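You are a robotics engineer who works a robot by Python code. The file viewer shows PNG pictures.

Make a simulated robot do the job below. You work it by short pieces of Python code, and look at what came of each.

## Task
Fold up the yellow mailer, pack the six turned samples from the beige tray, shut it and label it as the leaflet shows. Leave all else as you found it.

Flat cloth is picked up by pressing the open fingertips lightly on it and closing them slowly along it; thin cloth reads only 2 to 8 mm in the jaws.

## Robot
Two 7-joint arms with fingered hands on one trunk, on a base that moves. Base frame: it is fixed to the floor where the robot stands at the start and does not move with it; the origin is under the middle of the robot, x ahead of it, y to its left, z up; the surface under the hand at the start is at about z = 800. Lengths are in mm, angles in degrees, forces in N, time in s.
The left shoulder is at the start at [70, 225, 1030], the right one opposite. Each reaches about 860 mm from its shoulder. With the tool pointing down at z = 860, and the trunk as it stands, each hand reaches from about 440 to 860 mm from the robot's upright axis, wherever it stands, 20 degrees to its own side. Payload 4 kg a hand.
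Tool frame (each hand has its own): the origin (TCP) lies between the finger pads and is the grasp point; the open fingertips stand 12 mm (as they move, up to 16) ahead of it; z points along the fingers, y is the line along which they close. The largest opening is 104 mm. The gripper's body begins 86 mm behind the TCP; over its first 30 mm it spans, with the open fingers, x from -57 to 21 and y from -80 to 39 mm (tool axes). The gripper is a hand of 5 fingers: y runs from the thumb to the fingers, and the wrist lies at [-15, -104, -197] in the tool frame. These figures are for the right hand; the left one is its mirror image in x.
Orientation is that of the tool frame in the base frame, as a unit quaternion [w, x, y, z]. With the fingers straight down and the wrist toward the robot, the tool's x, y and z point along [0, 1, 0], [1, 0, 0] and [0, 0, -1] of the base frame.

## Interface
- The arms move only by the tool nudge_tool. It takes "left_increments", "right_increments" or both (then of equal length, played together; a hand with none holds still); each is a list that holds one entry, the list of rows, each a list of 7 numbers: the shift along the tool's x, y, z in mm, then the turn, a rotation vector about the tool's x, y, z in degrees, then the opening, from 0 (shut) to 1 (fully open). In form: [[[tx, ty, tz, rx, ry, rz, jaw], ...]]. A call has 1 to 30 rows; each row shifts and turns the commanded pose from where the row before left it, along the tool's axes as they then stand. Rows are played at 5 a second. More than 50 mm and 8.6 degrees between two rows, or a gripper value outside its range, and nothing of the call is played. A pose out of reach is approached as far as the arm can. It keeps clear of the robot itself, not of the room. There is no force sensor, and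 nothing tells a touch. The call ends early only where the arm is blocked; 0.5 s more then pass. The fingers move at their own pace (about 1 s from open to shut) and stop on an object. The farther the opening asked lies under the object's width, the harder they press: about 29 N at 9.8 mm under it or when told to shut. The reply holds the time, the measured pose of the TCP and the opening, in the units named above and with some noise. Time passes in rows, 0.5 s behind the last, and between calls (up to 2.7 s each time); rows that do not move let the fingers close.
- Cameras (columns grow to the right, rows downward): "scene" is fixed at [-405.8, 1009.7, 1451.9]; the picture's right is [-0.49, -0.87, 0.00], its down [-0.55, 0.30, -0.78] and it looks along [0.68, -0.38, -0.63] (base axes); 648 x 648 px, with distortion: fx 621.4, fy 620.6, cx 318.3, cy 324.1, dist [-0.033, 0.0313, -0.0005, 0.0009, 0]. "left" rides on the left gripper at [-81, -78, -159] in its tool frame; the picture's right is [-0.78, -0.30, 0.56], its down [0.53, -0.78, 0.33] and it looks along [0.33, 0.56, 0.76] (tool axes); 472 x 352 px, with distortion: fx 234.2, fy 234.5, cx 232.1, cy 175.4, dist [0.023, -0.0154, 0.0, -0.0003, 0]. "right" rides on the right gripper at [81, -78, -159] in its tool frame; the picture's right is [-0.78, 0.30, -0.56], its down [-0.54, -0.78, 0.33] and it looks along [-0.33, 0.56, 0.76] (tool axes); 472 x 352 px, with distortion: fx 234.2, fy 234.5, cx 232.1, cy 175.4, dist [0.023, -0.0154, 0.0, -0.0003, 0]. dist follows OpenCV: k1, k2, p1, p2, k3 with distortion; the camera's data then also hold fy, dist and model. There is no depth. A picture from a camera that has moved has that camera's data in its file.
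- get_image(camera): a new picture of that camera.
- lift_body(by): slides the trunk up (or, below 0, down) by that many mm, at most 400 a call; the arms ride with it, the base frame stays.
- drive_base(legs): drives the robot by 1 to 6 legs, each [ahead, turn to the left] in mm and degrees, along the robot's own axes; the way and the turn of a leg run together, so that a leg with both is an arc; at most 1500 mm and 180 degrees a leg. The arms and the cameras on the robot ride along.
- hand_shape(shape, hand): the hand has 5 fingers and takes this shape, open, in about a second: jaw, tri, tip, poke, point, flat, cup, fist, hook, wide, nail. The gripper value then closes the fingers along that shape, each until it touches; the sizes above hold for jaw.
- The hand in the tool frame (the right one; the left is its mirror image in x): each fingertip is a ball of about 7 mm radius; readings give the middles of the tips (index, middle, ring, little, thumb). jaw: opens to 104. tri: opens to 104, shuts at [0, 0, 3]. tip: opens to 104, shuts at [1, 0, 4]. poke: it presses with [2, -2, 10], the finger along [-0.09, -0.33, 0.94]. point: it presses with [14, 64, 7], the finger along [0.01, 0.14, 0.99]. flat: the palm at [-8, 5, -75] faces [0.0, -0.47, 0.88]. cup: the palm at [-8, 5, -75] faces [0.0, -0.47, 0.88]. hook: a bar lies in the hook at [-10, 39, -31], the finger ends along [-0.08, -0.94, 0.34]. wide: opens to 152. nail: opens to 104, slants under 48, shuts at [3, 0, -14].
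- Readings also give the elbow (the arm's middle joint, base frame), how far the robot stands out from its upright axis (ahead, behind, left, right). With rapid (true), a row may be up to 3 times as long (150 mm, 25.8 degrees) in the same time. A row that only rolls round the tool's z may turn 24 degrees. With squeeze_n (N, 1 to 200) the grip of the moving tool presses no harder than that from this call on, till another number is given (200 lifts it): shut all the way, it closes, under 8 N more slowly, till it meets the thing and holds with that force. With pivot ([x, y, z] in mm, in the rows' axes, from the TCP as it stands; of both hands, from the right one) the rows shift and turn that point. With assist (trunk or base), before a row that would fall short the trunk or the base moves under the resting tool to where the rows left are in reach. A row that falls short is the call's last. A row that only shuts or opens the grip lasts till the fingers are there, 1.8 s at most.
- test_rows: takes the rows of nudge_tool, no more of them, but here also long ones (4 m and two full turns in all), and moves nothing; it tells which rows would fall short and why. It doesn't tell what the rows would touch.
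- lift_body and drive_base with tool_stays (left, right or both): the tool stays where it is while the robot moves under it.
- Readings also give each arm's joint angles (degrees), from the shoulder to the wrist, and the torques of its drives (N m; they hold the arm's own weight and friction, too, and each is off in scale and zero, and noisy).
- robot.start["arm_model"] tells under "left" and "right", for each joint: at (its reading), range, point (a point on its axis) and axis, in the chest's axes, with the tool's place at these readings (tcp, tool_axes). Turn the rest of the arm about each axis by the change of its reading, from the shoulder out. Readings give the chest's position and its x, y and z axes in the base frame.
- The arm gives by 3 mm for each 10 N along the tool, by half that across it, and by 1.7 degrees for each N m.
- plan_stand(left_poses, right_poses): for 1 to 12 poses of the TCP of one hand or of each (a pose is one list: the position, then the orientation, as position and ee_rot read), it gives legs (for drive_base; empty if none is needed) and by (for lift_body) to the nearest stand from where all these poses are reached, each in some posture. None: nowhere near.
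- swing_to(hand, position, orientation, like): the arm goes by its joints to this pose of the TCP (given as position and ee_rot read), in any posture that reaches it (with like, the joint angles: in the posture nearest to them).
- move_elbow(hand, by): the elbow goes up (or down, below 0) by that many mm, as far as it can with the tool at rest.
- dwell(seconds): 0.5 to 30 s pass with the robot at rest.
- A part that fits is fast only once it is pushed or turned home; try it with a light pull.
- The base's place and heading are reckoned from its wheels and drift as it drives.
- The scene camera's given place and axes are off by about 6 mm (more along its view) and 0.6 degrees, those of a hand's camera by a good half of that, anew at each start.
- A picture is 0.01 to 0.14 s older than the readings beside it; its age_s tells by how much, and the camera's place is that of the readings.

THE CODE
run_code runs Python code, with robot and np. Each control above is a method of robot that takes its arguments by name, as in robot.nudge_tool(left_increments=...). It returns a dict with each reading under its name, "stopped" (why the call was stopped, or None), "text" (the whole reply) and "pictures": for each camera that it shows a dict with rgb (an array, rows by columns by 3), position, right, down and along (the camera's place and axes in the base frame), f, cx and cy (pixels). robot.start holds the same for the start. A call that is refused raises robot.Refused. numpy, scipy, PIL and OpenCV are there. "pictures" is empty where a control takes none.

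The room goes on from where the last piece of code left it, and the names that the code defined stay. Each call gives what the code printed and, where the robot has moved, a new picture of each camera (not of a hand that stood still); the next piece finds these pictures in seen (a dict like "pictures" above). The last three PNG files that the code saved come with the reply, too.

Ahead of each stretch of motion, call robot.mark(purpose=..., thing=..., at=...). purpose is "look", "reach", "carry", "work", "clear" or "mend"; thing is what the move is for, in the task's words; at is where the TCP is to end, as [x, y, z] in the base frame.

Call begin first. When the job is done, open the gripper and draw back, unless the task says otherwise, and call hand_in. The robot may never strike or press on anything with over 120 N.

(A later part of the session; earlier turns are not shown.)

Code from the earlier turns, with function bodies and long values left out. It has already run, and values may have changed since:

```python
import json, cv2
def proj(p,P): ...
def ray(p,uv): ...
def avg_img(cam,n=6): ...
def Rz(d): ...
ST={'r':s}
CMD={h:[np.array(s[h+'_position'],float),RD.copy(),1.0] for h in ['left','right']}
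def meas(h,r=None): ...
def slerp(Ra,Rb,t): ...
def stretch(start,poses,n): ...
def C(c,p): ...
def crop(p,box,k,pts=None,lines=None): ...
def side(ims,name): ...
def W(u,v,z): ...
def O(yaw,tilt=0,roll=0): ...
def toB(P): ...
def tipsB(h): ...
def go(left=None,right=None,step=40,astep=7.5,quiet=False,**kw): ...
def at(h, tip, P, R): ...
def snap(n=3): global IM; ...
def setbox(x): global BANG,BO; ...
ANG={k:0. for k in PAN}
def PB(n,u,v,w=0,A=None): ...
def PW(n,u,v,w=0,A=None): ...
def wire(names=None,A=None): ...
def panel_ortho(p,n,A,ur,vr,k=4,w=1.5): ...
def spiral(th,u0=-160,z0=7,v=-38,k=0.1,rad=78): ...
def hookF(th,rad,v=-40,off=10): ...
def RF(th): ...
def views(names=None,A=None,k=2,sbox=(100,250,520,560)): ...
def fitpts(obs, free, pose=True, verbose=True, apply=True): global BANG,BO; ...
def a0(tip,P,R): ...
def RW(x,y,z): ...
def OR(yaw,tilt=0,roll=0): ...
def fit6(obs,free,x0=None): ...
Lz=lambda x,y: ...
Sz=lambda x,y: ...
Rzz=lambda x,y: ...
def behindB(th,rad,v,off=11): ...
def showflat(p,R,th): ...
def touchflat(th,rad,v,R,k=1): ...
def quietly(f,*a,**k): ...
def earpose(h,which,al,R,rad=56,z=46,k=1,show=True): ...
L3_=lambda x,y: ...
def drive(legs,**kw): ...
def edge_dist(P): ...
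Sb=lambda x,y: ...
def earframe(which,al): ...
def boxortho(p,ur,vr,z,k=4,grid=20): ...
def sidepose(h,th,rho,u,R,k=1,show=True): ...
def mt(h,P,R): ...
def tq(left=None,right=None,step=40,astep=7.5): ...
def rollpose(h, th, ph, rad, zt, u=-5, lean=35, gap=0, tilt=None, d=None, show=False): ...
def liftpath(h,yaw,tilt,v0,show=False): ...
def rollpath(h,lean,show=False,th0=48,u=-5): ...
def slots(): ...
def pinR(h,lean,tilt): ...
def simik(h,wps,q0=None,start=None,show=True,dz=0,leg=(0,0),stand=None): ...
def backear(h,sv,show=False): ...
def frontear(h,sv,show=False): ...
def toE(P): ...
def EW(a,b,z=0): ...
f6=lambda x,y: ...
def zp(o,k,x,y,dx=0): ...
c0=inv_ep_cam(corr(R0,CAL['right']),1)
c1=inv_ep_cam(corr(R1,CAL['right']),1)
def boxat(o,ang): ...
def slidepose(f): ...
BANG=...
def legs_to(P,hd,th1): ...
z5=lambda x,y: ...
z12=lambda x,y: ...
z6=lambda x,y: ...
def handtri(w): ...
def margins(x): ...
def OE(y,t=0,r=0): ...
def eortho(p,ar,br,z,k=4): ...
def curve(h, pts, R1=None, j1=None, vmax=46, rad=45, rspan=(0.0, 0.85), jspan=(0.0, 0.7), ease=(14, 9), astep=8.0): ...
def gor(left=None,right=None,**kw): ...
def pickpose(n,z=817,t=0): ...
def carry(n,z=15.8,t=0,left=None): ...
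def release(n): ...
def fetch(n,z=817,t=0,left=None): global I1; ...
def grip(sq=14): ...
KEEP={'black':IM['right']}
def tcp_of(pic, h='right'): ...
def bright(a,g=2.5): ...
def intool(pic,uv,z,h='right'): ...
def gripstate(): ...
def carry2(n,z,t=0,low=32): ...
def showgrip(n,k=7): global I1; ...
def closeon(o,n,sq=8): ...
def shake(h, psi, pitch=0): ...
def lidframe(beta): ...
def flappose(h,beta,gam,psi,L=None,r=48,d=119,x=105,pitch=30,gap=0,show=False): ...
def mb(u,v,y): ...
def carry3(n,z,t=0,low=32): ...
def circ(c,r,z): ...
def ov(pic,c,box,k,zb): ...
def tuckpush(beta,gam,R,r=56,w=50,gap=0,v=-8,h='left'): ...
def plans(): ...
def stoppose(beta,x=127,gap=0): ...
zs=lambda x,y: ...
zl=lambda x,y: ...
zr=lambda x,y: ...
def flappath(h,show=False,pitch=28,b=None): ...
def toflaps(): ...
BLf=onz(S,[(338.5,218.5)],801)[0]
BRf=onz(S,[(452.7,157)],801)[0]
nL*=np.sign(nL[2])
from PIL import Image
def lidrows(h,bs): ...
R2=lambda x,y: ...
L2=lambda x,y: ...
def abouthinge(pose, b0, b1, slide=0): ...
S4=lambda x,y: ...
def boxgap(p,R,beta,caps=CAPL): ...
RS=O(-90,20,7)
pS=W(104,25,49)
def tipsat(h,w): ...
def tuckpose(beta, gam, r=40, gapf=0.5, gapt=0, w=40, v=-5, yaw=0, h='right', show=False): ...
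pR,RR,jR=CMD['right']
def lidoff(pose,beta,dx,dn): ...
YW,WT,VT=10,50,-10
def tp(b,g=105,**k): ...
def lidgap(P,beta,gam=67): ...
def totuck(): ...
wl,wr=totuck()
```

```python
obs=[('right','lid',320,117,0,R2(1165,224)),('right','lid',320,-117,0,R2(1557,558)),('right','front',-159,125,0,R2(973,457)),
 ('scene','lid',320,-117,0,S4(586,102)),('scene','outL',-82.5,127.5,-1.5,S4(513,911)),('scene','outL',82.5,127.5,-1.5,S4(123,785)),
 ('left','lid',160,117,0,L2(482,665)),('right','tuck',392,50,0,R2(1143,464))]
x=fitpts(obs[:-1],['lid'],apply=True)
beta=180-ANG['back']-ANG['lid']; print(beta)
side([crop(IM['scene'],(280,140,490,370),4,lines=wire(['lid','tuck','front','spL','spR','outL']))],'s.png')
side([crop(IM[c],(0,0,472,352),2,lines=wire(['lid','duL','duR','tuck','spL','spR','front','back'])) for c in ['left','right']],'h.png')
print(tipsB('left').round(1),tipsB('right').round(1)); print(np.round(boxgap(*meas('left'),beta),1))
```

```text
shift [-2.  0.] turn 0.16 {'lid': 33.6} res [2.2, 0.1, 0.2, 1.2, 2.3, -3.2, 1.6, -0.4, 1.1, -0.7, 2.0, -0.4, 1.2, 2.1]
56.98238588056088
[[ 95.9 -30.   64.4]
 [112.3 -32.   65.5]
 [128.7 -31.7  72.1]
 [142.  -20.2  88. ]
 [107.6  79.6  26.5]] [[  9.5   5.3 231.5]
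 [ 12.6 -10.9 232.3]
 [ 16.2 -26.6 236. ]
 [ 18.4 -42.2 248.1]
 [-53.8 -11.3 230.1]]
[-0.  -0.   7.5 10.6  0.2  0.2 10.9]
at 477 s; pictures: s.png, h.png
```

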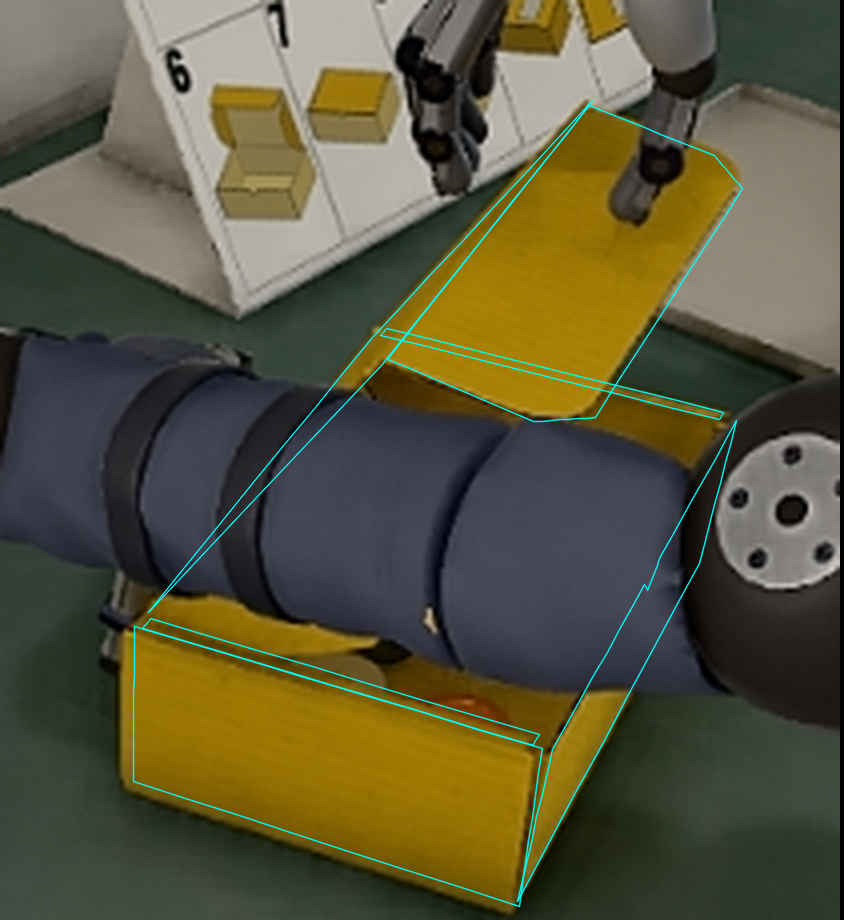

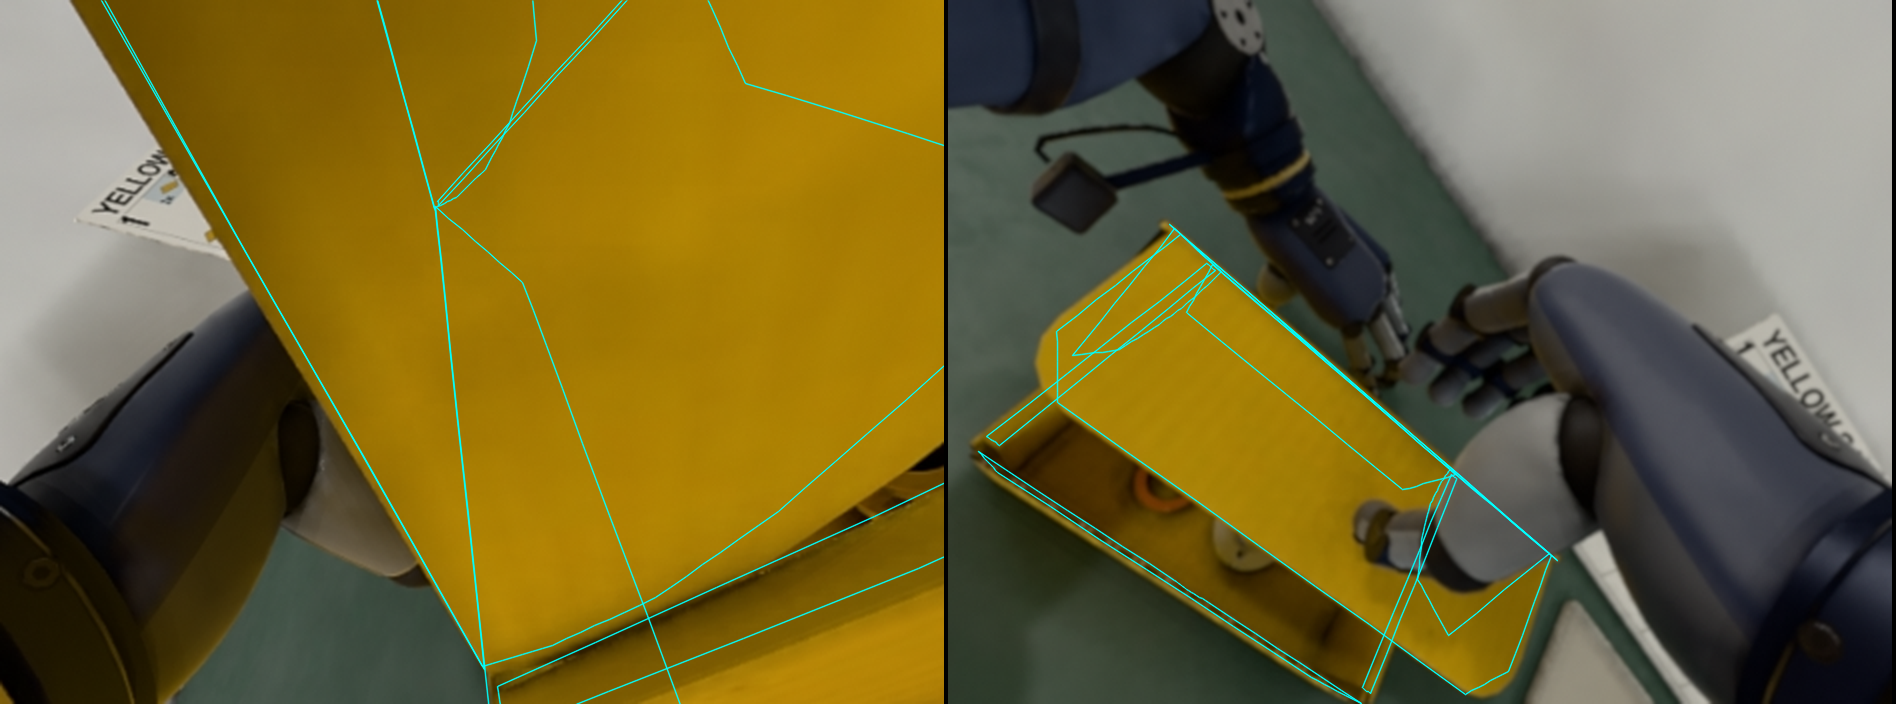

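```python
p0,R0_,j0=CMD['right']
def thumbat(u,z,R): return (at('right',[0,-33,3],W(u,VT,z),R),R,WT/104)
e=tp(46,r=42,show=True)
wr=[thumbat(-59,216,slerp(R0_,e[1],0.3)),thumbat(-63,198,slerp(R0_,e[1],0.6)),thumbat(-62,180,slerp(R0_,e[1],0.85)),e]+[tp(b,r=42,show=True) for b in (42,38,34,31)]
print(tq(right=wr,step=14))
robot.mark(purpose='work',thing='tuck flap of the mailer lid (fold it in and lower the lid)',at=wr[-1][0].round(1).tolist())
go(right=wr,step=14)
snap(3)
ANG.update(lid=180-ANG['back']-31,tuck=105)
side([crop(IM['scene'],(280,140,490,370),4,lines=wire(['lid','tuck','front','spL','spR','outL']))],'s.png')
side([crop(IM[c],(0,0,472,352),2,lines=wire(['lid','duL','duR','tuck','spL','spR','front'])) for c in ['left','right']],'h.png')
print(tipsB('left').round(1),tipsB('right').round(1))
```

```text
thumb [-58.3 -10.  163.5] index x 121 tilt 9.8 tip [-65.9   0.  134.2]
thumb [-63.8 -10.  153.5] index x 121 tilt 13.6 tip [-69.4   0.  123.8]
thumb [-68.5 -10.  143.2] index x 121 tilt 17.4 tip [-72.    0.  113.1]
thumb [-72.6 -10.  132.5] index x 121 tilt 21.2 tip [-74.    0.  102.3]
thumb [-75.1 -10.  124.4] index x 121 tilt 24.2 tip [-74.9   0.   94.2]
(11, ['every row is in reach'])
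right box [-46.9  -6.1 143.5] err [-0.3 -1.1  2.9] [-0.   0.4  0.1] w 50.0 q [46, 28, -75, 121, -5, -82, 72] tq [10.68, 1.9, 7.0, 3.13, -0.75, 0.08, -0.22]
[[ 96.6 -29.5  65.5]
 [113.  -31.5  66.6]
 [129.4 -31.2  73.2]
 [142.7 -19.7  89.1]
 [108.3  80.   27.6]] [[-16.2   5.5 153.5]
 [-14.4 -11.3 152.9]
 [-12.1 -27.2 156.6]
 [-14.  -43.5 167.7]
 [-75.9 -11.  127.7]]
at 480 s; pictures: scene, right, s.png, h.png
```

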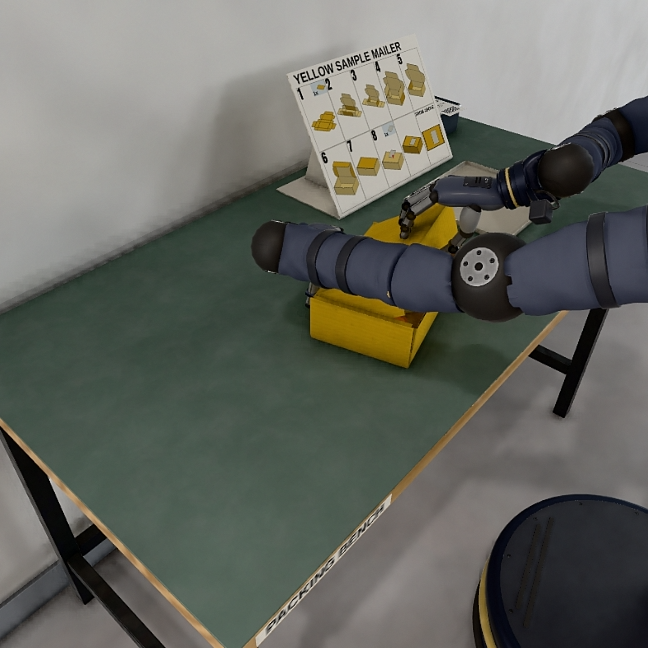

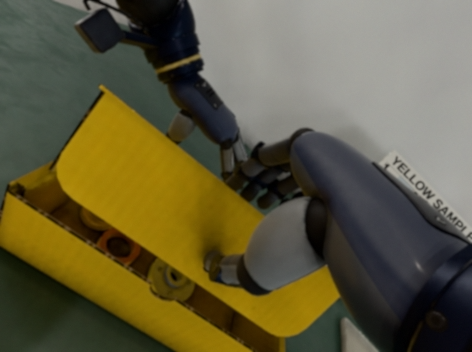

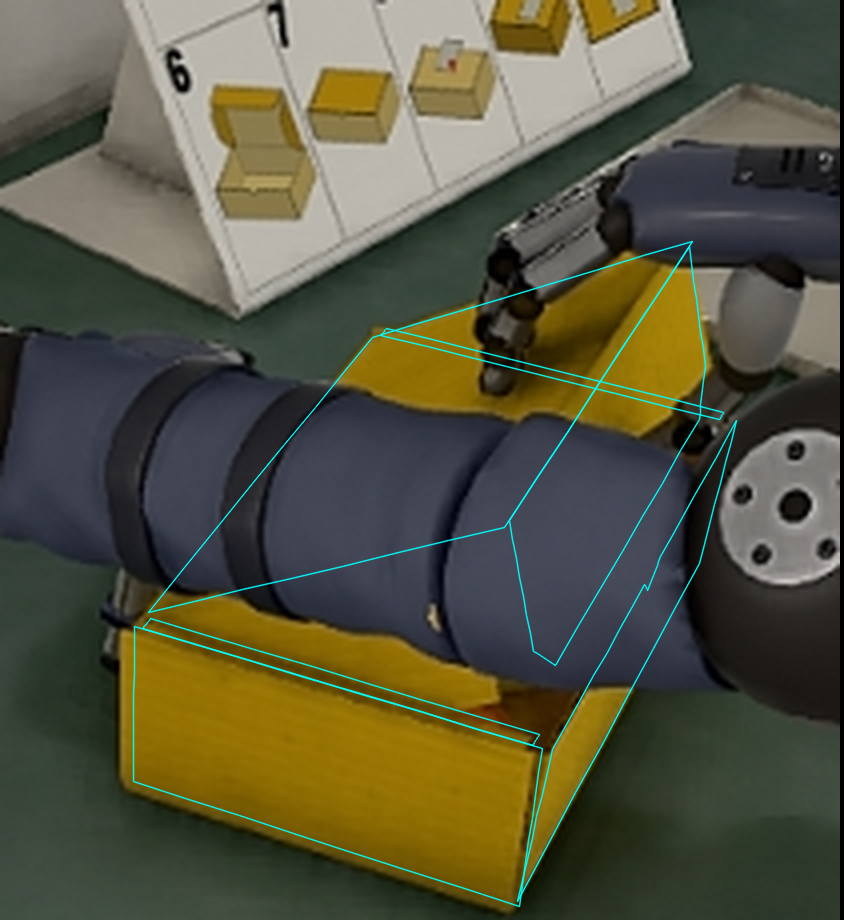

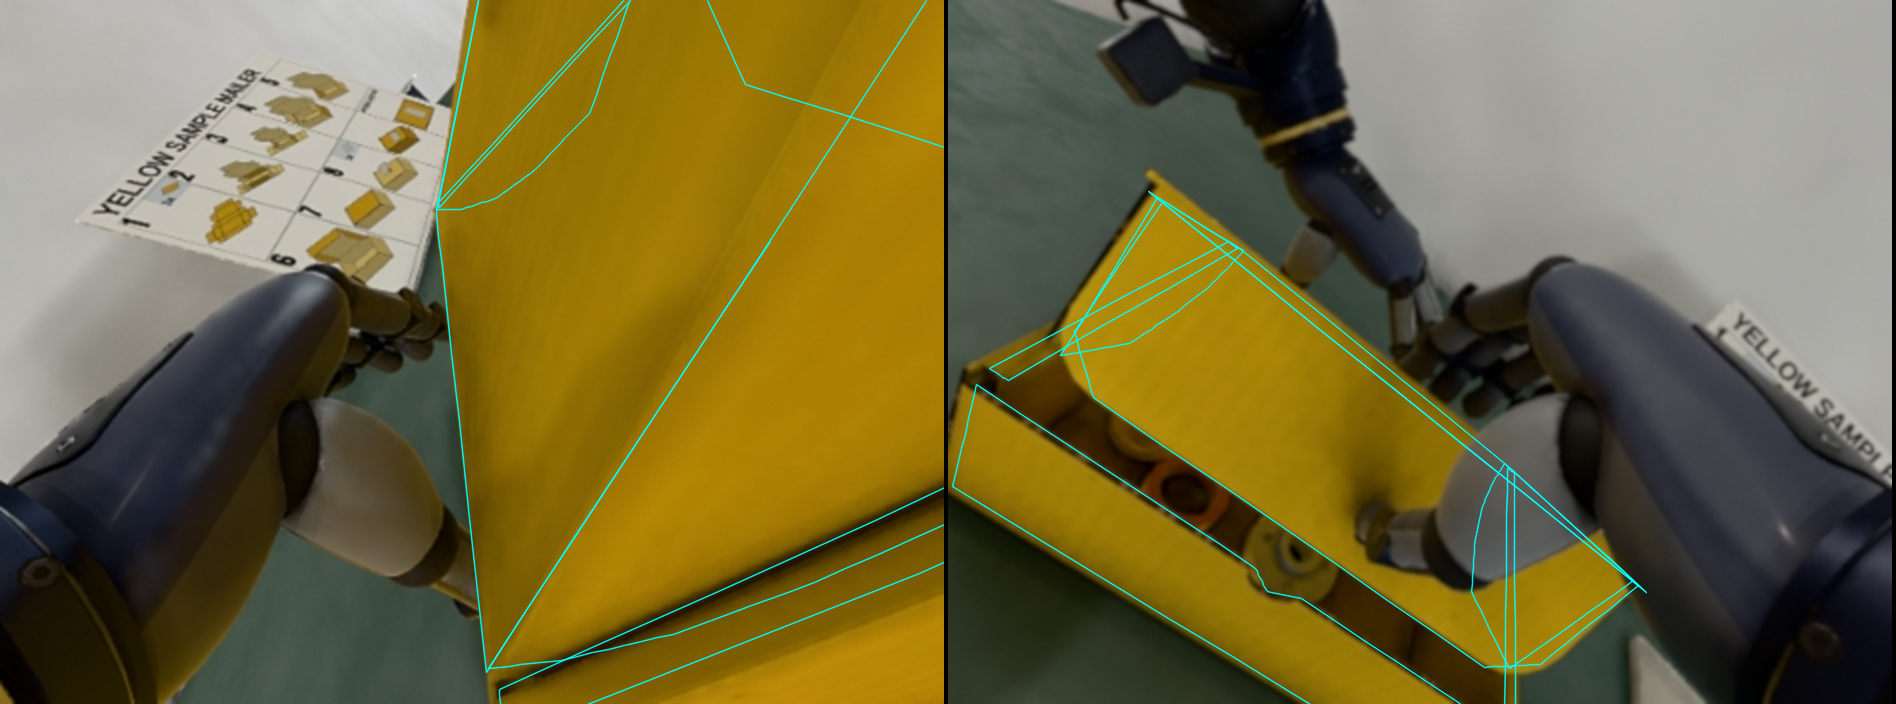

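```python
def edgept(p,A,B,t,half=8):
    # strongest brightness step across the projected edge A-B, at the fraction t
    a,b=proj(p,[A+(B-A)*(t-.02),A+(B-A)*(t+.02)]); c=(a+b)/2; d=(b-a)/np.linalg.norm(b-a); n=np.array([-d[1],d[0]])
    from scipy.ndimage import map_coordinates
    g=p['rgb'].astype(float)[...,:2].sum(2); s=np.arange(-half,half+.01,.25)
    pr=np.mean([map_coordinates(g,[c[1]+s*n[1]+k*d[1],c[0]+s*n[0]+k*d[0]],order=1) for k in range(-4,5)],0); gr=np.abs(np.gradient(pr))
    return c+s[np.argmax(gr)]*n
def onv(p,uv,v):
    o=toB(p['position']); d=ray(p,uv)[0]@Rz(BANG); return o+d*(v-o[1])/d[1]
p=IM['right']
x=fitpts([('right','lid',320,117,0,R2(1148,174))],['lid'],pose=False,apply=True)
beta=180-ANG['back']-ANG['lid']; print('beta',beta, 'cam',toB(p['position']).round())
E=[edgept(p,PW('tuck',391,85),PW('tuck',391,-85),t,6) for t in (0.1,0.3,0.5,0.7,0.9)]
def dline(A,B,uv):
    a=proj(p,[A+(B-A)*t for t in np.linspace(0,1,200)]); return np.min(np.linalg.norm(a-uv,axis=1))
for g in range(94,116,3):
    print(g,np.round([dline(PW('tuck',391,100,0,{'tuck':g}),PW('tuck',391,-100,0,{'tuck':g}),e) for e in E],1),PB('tuck',391,0,0,{'tuck':g}).round(1))
side([crop(IM['right'],(0,70,360,352),4,lines=wire(['lid','tuck','front']))],'h.png')
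for a in (82,84,86,88): print(a,PB('front',-159,0,0,{'front':a}).round(1),(proj(p,[PW('front',-159,60,0,{'front':a})])[0]-[0,70]+.5)*4)
```

```text
shift [-0.  0.] turn -0.0 {'lid': 57.6} res [5.9, 1.8]
beta 32.993076300823674 cam [-190.   52.  253.]
94 [5.1 4.7 4.3 4.5 4.4] [-86.8   0.  105. ]
97 [2.3 2.  1.7 1.9 1.9] [-83.5   0.  103.3]
100 [0.8 1.  1.1 0.9 0.8] [-80.1   0.  101.8]
103 [3.9 4.  4.  3.6 3.4] [-76.7   0.  100.4]
106 [7.1 7.1 7.  6.5 6.2] [-73.2   0.   99.2]
109 [10.4 10.3 10.1  9.5  9.1] [-69.6   0.   98.2]
112 [13.9 13.6 13.3 12.6 12.1] [-66.    0.   97.4]
115 [17.4 17.  16.6 15.7 15.1] [-62.3   0.   96.8]
82 [-91.9   0.   78.2] [368.28954442 738.37711442]
84 [-89.2   0.   78.6] [379.56565356 725.84202808]
86 [-86.4   0.   78.8] [390.40276816 713.83315859]
88 [-83.7   0.   79. ] [400.79421007 702.35582396]
at 480 s; pictures: h.png
```

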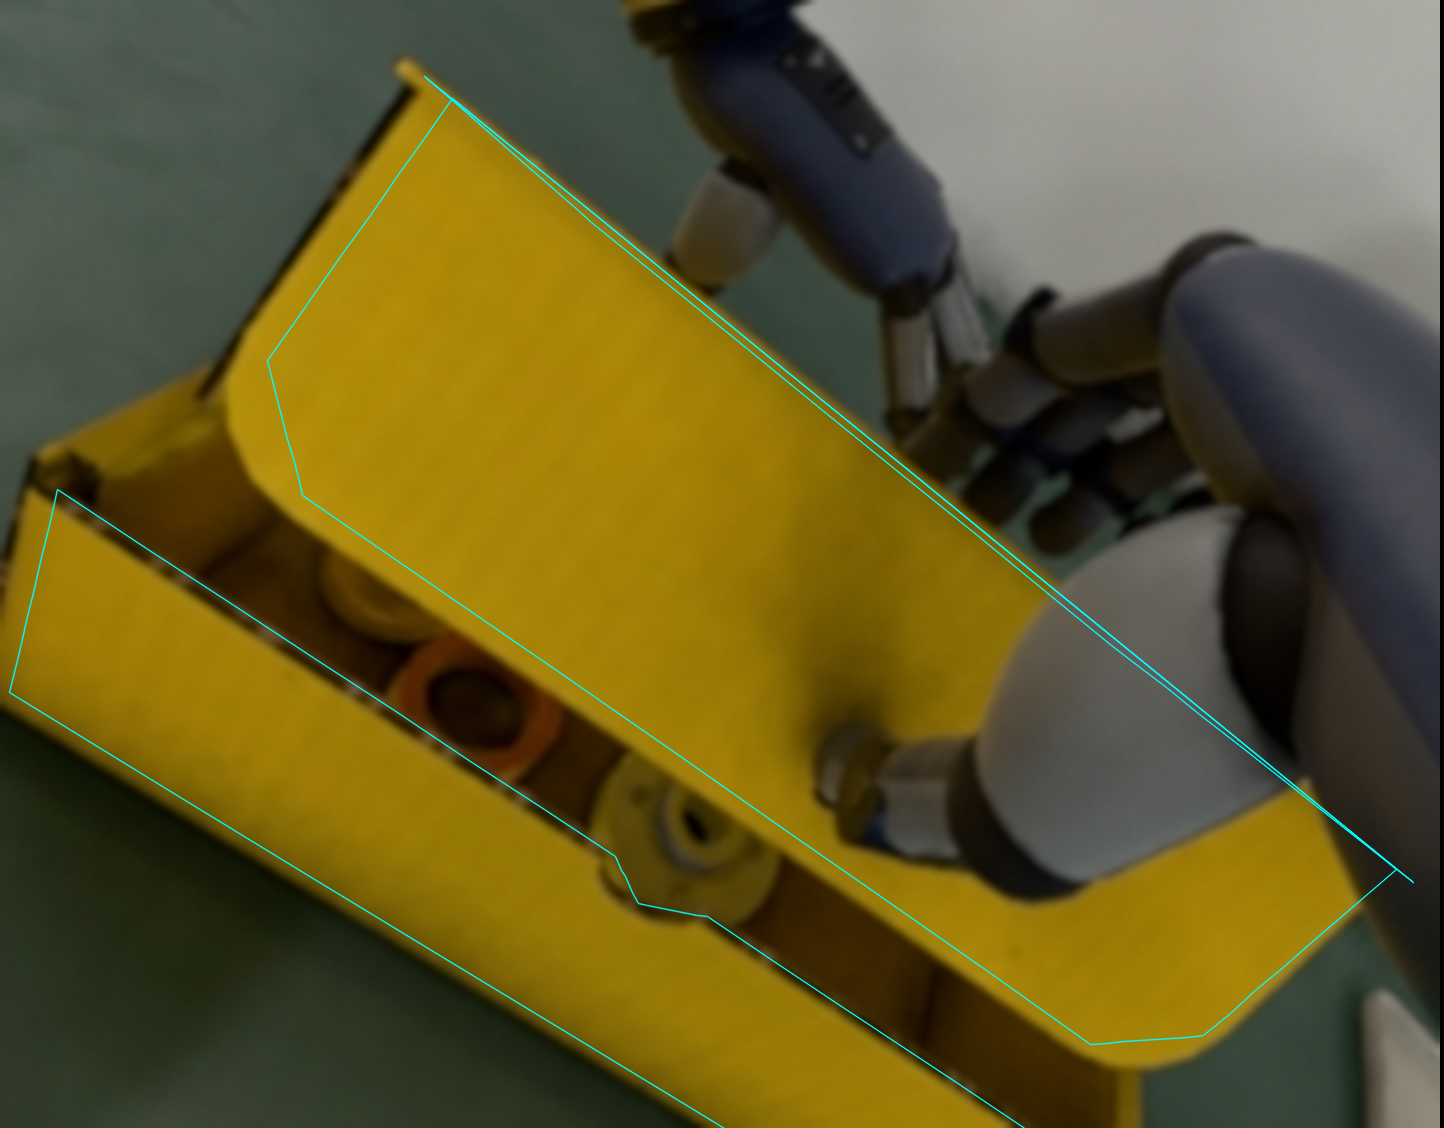

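```python
wr=[tp(b,g,r=41,show=True) for b,g in ((29,108),(26,108.5),(23,108.5),(20.5,107),(19,105))]
print(tq(right=wr,step=14))
robot.mark(purpose='work',thing='tuck flap of the mailer lid (put it in behind the front wall)',at=wr[-1][0].round(1).tolist())
go(right=wr,step=14)
snap(3)
ANG.update(lid=180-ANG['back']-21,tuck=100)
side([crop(IM['scene'],(280,140,490,370),4)],'s.png')
side([crop(IM[c],(0,0,472,352),2,lines=wire(['lid','tuck','front'])) for c in ['left','right']],'h.png')
print(tipsB('left').round(1),tipsB('right').round(1))
```

```text
thumb [-74.3 -10.  118.9] index x 118 tilt 24.4 tip [-71.7   0.   87.9]
thumb [-75.8 -10.  110.6] index x 117 tilt 27.2 tip [-71.3   0.   79.7]
thumb [-77.2 -10.  102.3] index x 117 tilt 30.0 tip [-71.1   0.   71.7]
thumb [-79.1 -10.   95.6] index x 118 tilt 32.6 tip [-72.4   0.   65.2]
thumb [-80.8 -10.   91.8] index x 120 tilt 34.2 tip [-74.5   0.   61.3]
(5, ['every row is in reach'])
right box [-55.9  -7.3 114.3] err [-0.2 -1.7  1.5] [-0.  -0.1 -0.1] w 50.3 q [40, 29, -81, 119, -26, -76, 80] tq [9.28, 0.94, 6.38, 4.49, -0.44, 0.18, -0.17]
[[ 97.1 -29.4  65.4]
 [113.5 -31.4  66.4]
 [129.9 -31.1  73. ]
 [143.1 -19.5  88.9]
 [108.7  80.1  27.2]] [[-27.4   3.8 130. ]
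 [-25.4 -13.7 129.9]
 [-24.  -29.  132.8]
 [-27.9 -45.6 142.9]
 [-81.5 -11.5  93.5]]
at 481 s; pictures: scene, right, s.png, h.png
```

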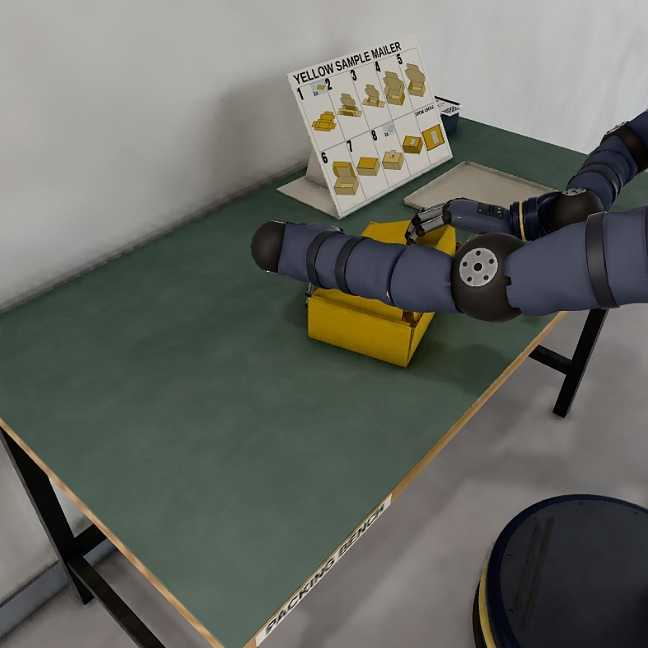

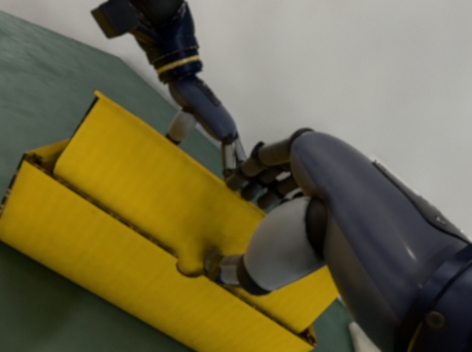

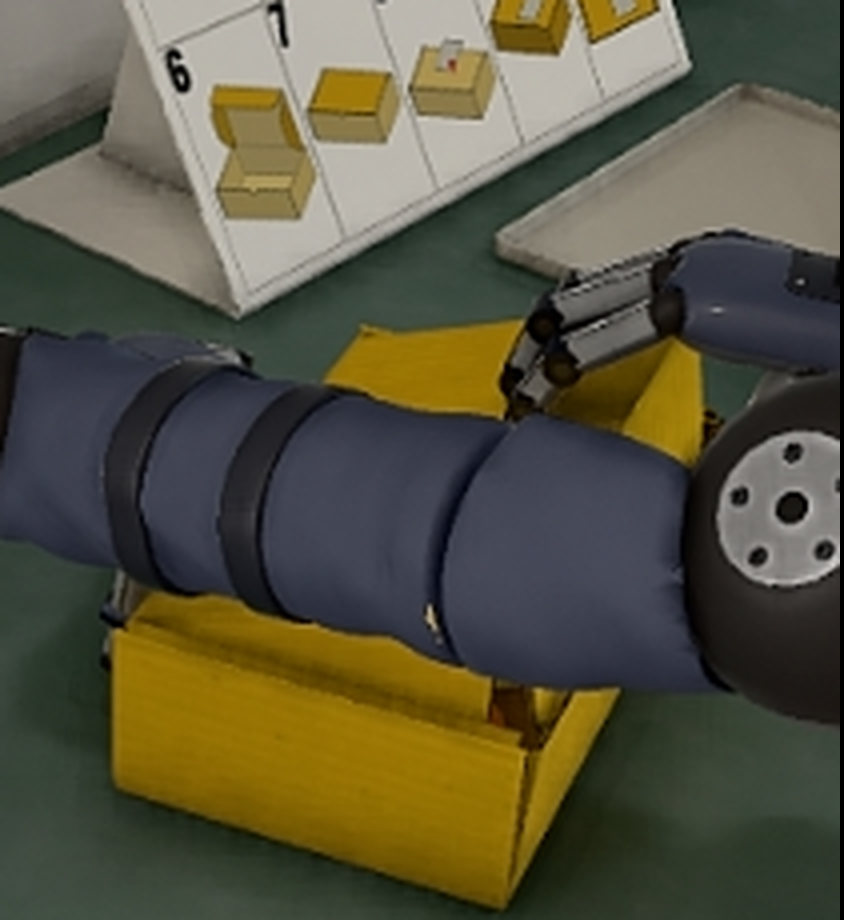

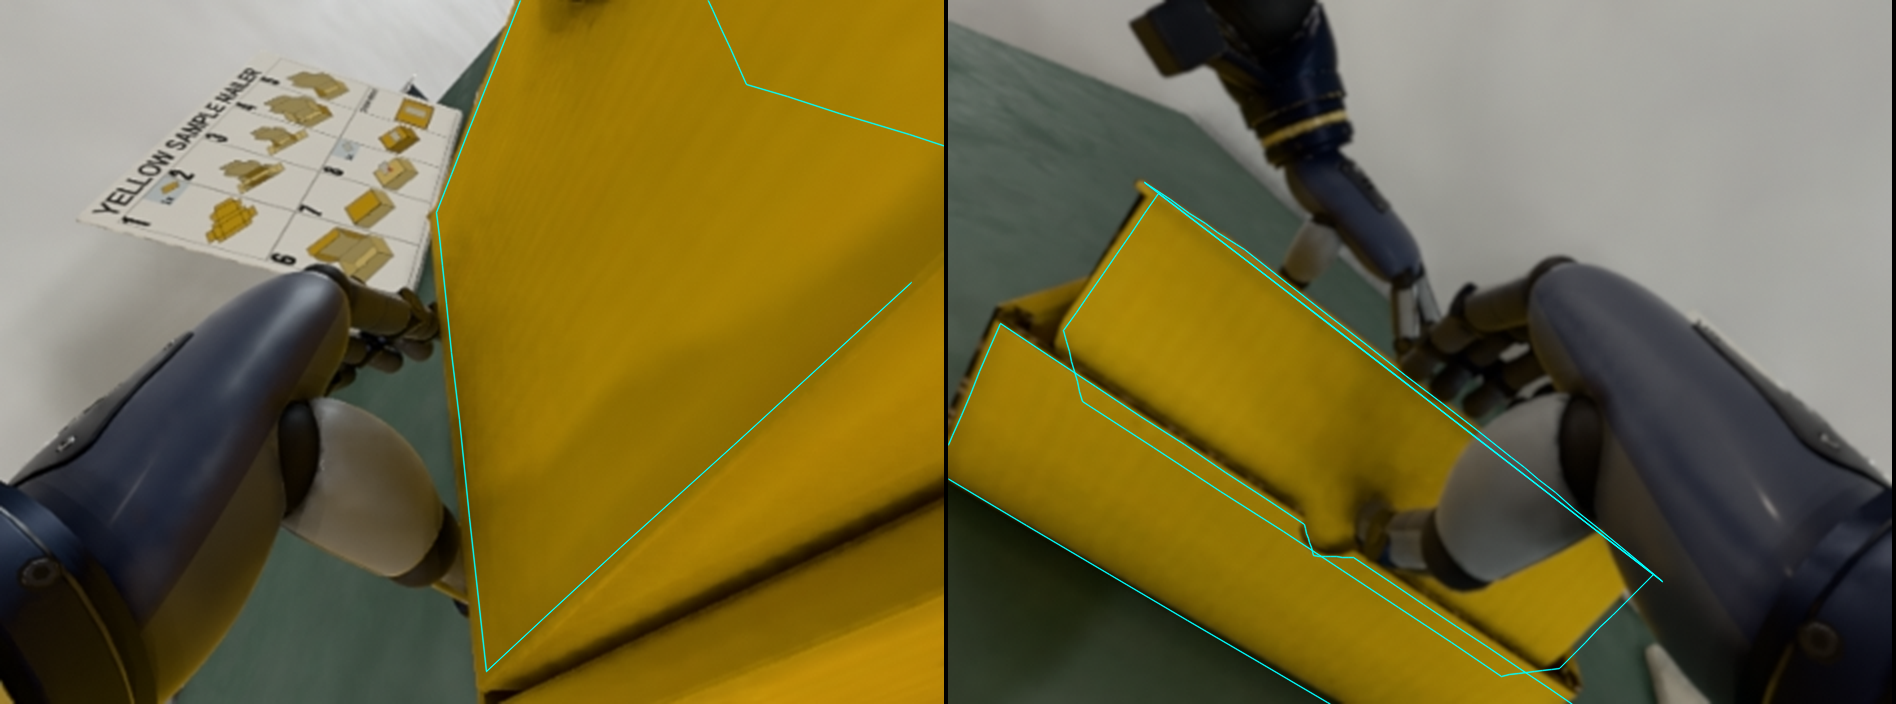

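```python
setbox([3,0,0])
def presslid(b,x,tilt,dz=0):
    H,ex,nb=lidframe(b); R=O(YW,tilt); return (at('right',[6,32,4],W(*(H+x*ex+8.5*nb+[0,5.5,dz])),R),R,WT/104)
print(toB(CMD['right'][0]+CMD['right'][1]@[6,32,4]))
wr=[presslid(17.5,125,27),presslid(14,131,20),presslid(10,136,15),presslid(6,139,12),presslid(3,140,12,-1),presslid(0.5,140,12,-2),presslid(-1,140,12,-2)]
for w in wr: print(tipsat('right',w).round().tolist())
print(tq(right=wr,step=20))
robot.mark(purpose='work',thing='mailer lid (press it shut)',at=wr[-1][0].round(1).tolist())
go(right=wr,step=20)
snap(3)
ANG.update(lid=180-ANG['back'],tuck=88)
side([crop(IM['scene'],(280,140,490,370),4)],'s.png')
side([crop(IM[c],(0,0,472,352),2,lines=wire(['lid','front','spL','spR'])) for c in ['left','right']],'h.png')
print(tipsB('left').round(1),tipsB('right').round(1))
```

```text
box now [261.3 505.8] 35.17
[-31.38468709   5.34181852 127.4881728 ]
[[-35.0, 5.0, 127.0], [-35.0, -43.0, 142.0], [-92.0, -11.0, 98.0]]
[[-44.0, 5.0, 121.0], [-41.0, -43.0, 137.0], [-103.0, -11.0, 99.0]]
[[-51.0, 5.0, 113.0], [-47.0, -43.0, 129.0], [-112.0, -11.0, 97.0]]
[[-56.0, 5.0, 104.0], [-51.0, -42.0, 121.0], [-117.0, -12.0, 91.0]]
[[-58.0, 5.0, 96.0], [-53.0, -42.0, 112.0], [-119.0, -12.0, 83.0]]
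[[-58.0, 5.0, 89.0], [-53.0, -42.0, 105.0], [-120.0, -12.0, 76.0]]
[[-59.0, 5.0, 85.0], [-54.0, -42.0, 102.0], [-120.0, -12.0, 72.0]]
(7, ['every row is in reach'])
right box [-88.   -7.3  83.4] err [ 1.  -1.3  2.1] [ 0.3 -0.  -0.1] w 49.3 q [42, 27, -76, 119, 2, -84, 71] tq [10.96, 0.84, 6.89, 4.25, -0.45, 0.04, -0.21]
[[ 93.9 -29.4  65.2]
 [110.3 -31.3  66.3]
 [126.7 -31.1  72.9]
 [140.  -19.5  88.8]
 [105.6  80.2  27.3]] [[ -57.5    4.5   86.1]
 [ -55.9  -12.9   87.9]
 [ -51.2  -28.2   89.9]
 [ -50.9  -44.2  101.7]
 [-119.5  -12.5   73.9]]
at 483 s; pictures: scene, right, s.png, h.png
```

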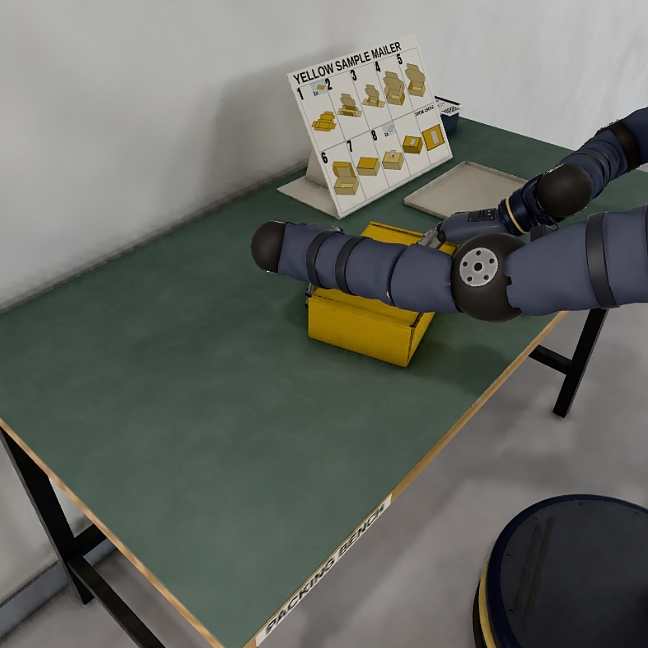

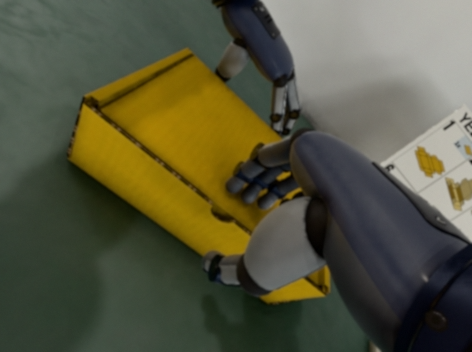

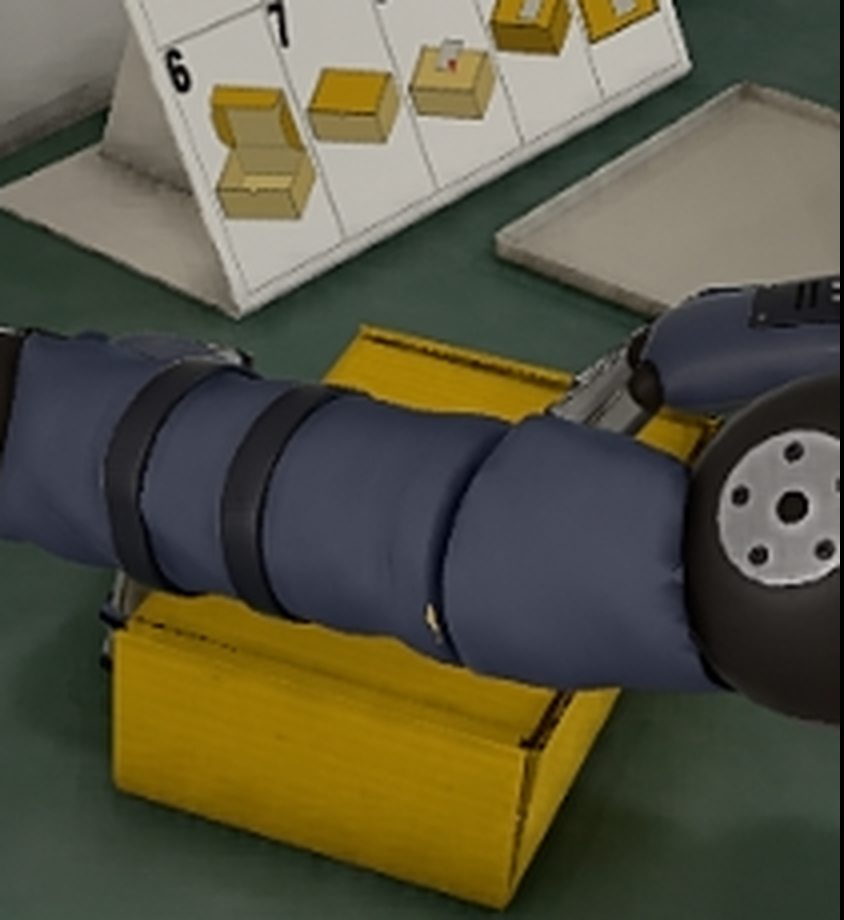

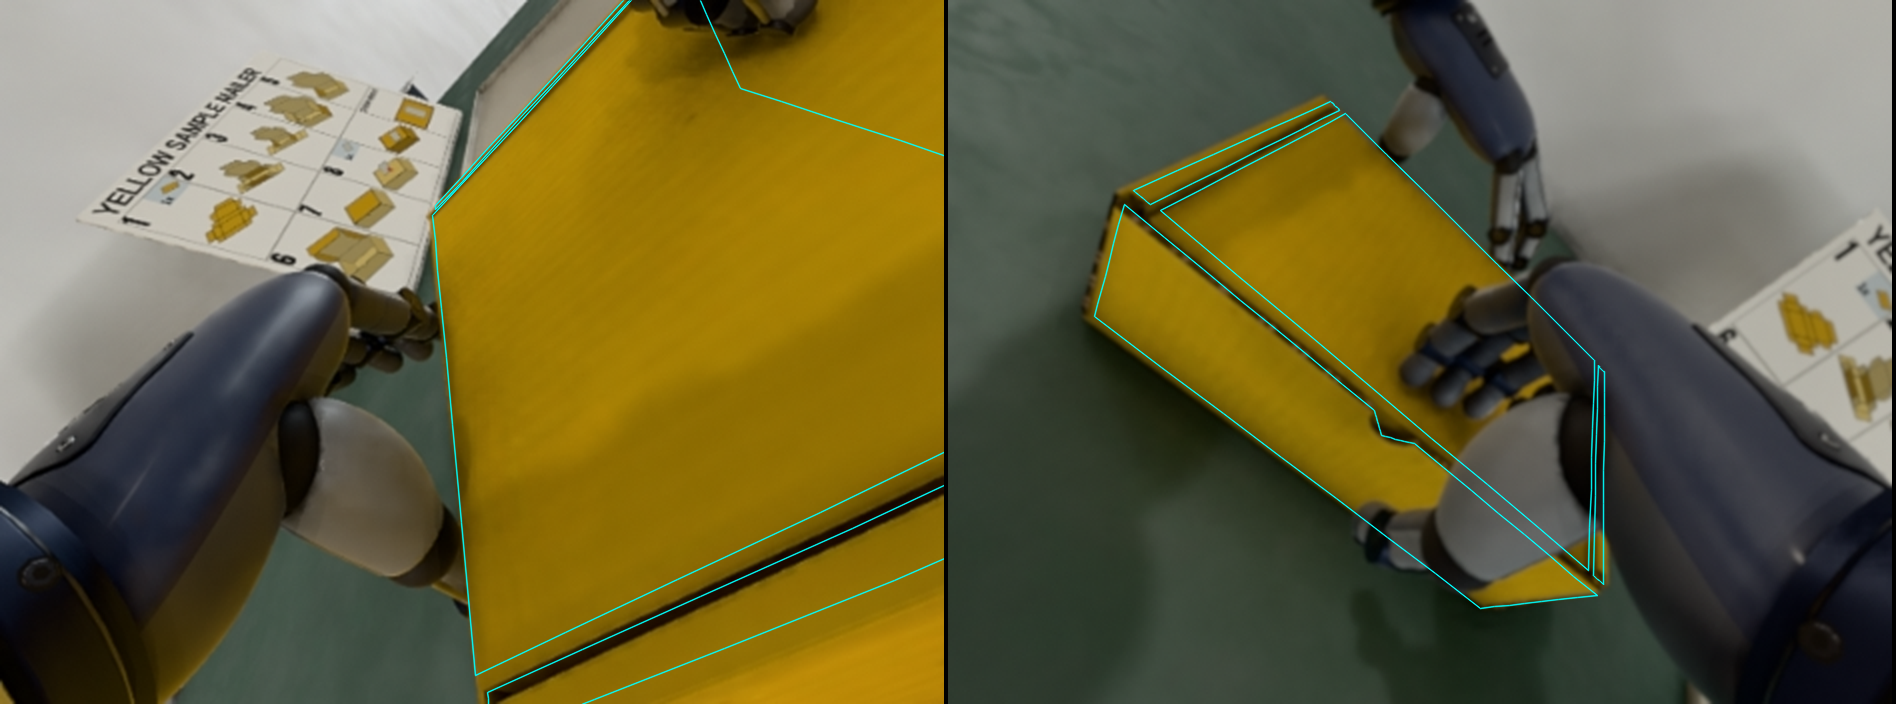

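```python
eX=(BRf-BLf)/np.linalg.norm(BRf-BLf); eY=np.cross(nL,eX); eY*=np.sign(eY[2]); print(np.linalg.norm(BRf-BLf),eY)
def leafortho(p,xr,yr,k=4):
    X,Y=np.meshgrid(np.arange(xr[0],xr[1],1/k),np.arange(yr[1],yr[0],-1/k))
    P=BLf+X.reshape(-1,1)*eX+Y.reshape(-1,1)*eY; uv=proj(p,P).astype(np.float32)
    return cv2.remap(p['rgb'],uv[:,0].reshape(X.shape),uv[:,1].reshape(X.shape),cv2.INTER_CUBIC)
pics={'c0':c0,'c1':c1,'leaf1':KEEP['leaf1'],'scene':C('scene',avg_img('scene',12))}
for k in ['black','white','orange','brass']:
    v=KEEP[k]; pics[k]=v if 'rgb' in v else v['right']
ims=[leafortho(p,(160,440),(-5,155),2.2) for p in pics.values()]
for (k,p) in pics.items():
    P=BLf+370*eX+60*eY; q=proj(p,[P,P+10*eX,P+10*eY]); print(k,q[0].round(),np.linalg.norm(q[1:]-q[0],axis=1).round(1))
Image.fromarray(np.vstack([np.hstack(ims[0:3]),np.hstack(ims[3:6]),np.hstack(ims[6:8]+[ims[0]*0])])).save('l.png')
```

```text
425.8477113483496 [0.45983277 0.14609056 0.87590603]
c0 [241.  66.] [5.9 7. ]
c1 [199. 115.] [4.7 4.7]
leaf1 [353.  76.] [4.8 5.3]
scene [433. 140.] [2.7 4.2]
black [398. 192.] [8.3 9.4]
white [406. 235.] [7.3 9.7]
orange [361. 227.] [11.5 12. ]
brass [375. 437.] [21.3 19. ]
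at 483 s; pictures: l.png
```

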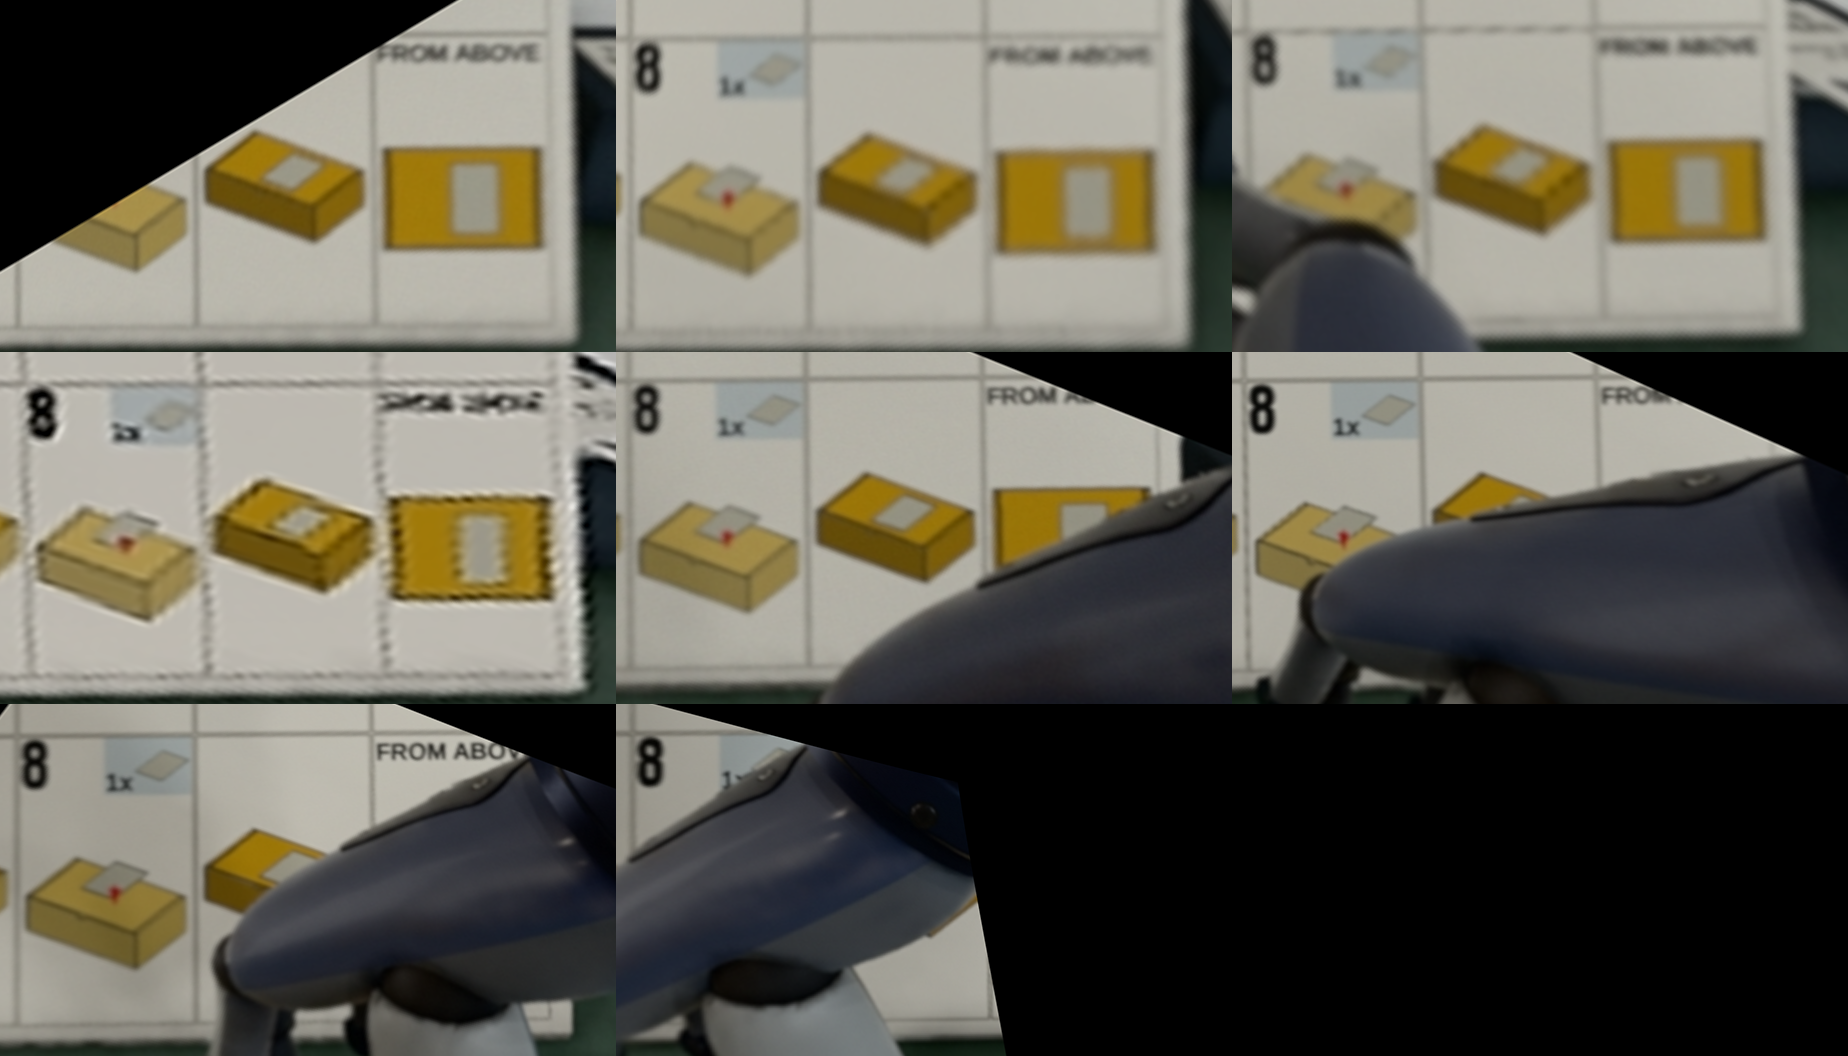

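```python
Lc=EW(570,-240,76)
ims=[]
for k,p in pics.items():
    q=proj(p,Lc)[0]; Hh,Ww=p['rgb'].shape[:2]
    print(k,q.round(),toE(p['position']).round())
    if 0<q[0]<Ww and 0<q[1]<Hh:
        r=55 if k!='scene' else 35
        x0=int(np.clip(q[0]-r,0,Ww-2*r)); y0=int(np.clip(q[1]-r,0,Hh-2*r)); ims.append(bright(crop(p,(x0,y0,x0+2*r,y0+2*r),240/r),1.5))
side(ims[:4],'l.png')
print(toE([*ST['r']['robot x, y, heading'][:2],800]),toE(W(0,0,0)))
```

```text
c0 [309.  65.] [188.  71. 273.]
c1 [260. 107.] [189.  74. 422.]
leaf1 [362.  21.] [235. 277. 323.]
scene [441. 106.] [-227. 1177.  656.]
black [484. 278.] [158. -27. 170.]
white [479. 257.] [280. 157. 169.]
orange [479. 360.] [267. -58. 168.]
brass [-10000. -10000.] [297. -29. 168.]
[-313.13256963  314.77101687    0.        ] [231.04738527 454.12648047   0.        ]
at 483 s; pictures: l.png
```

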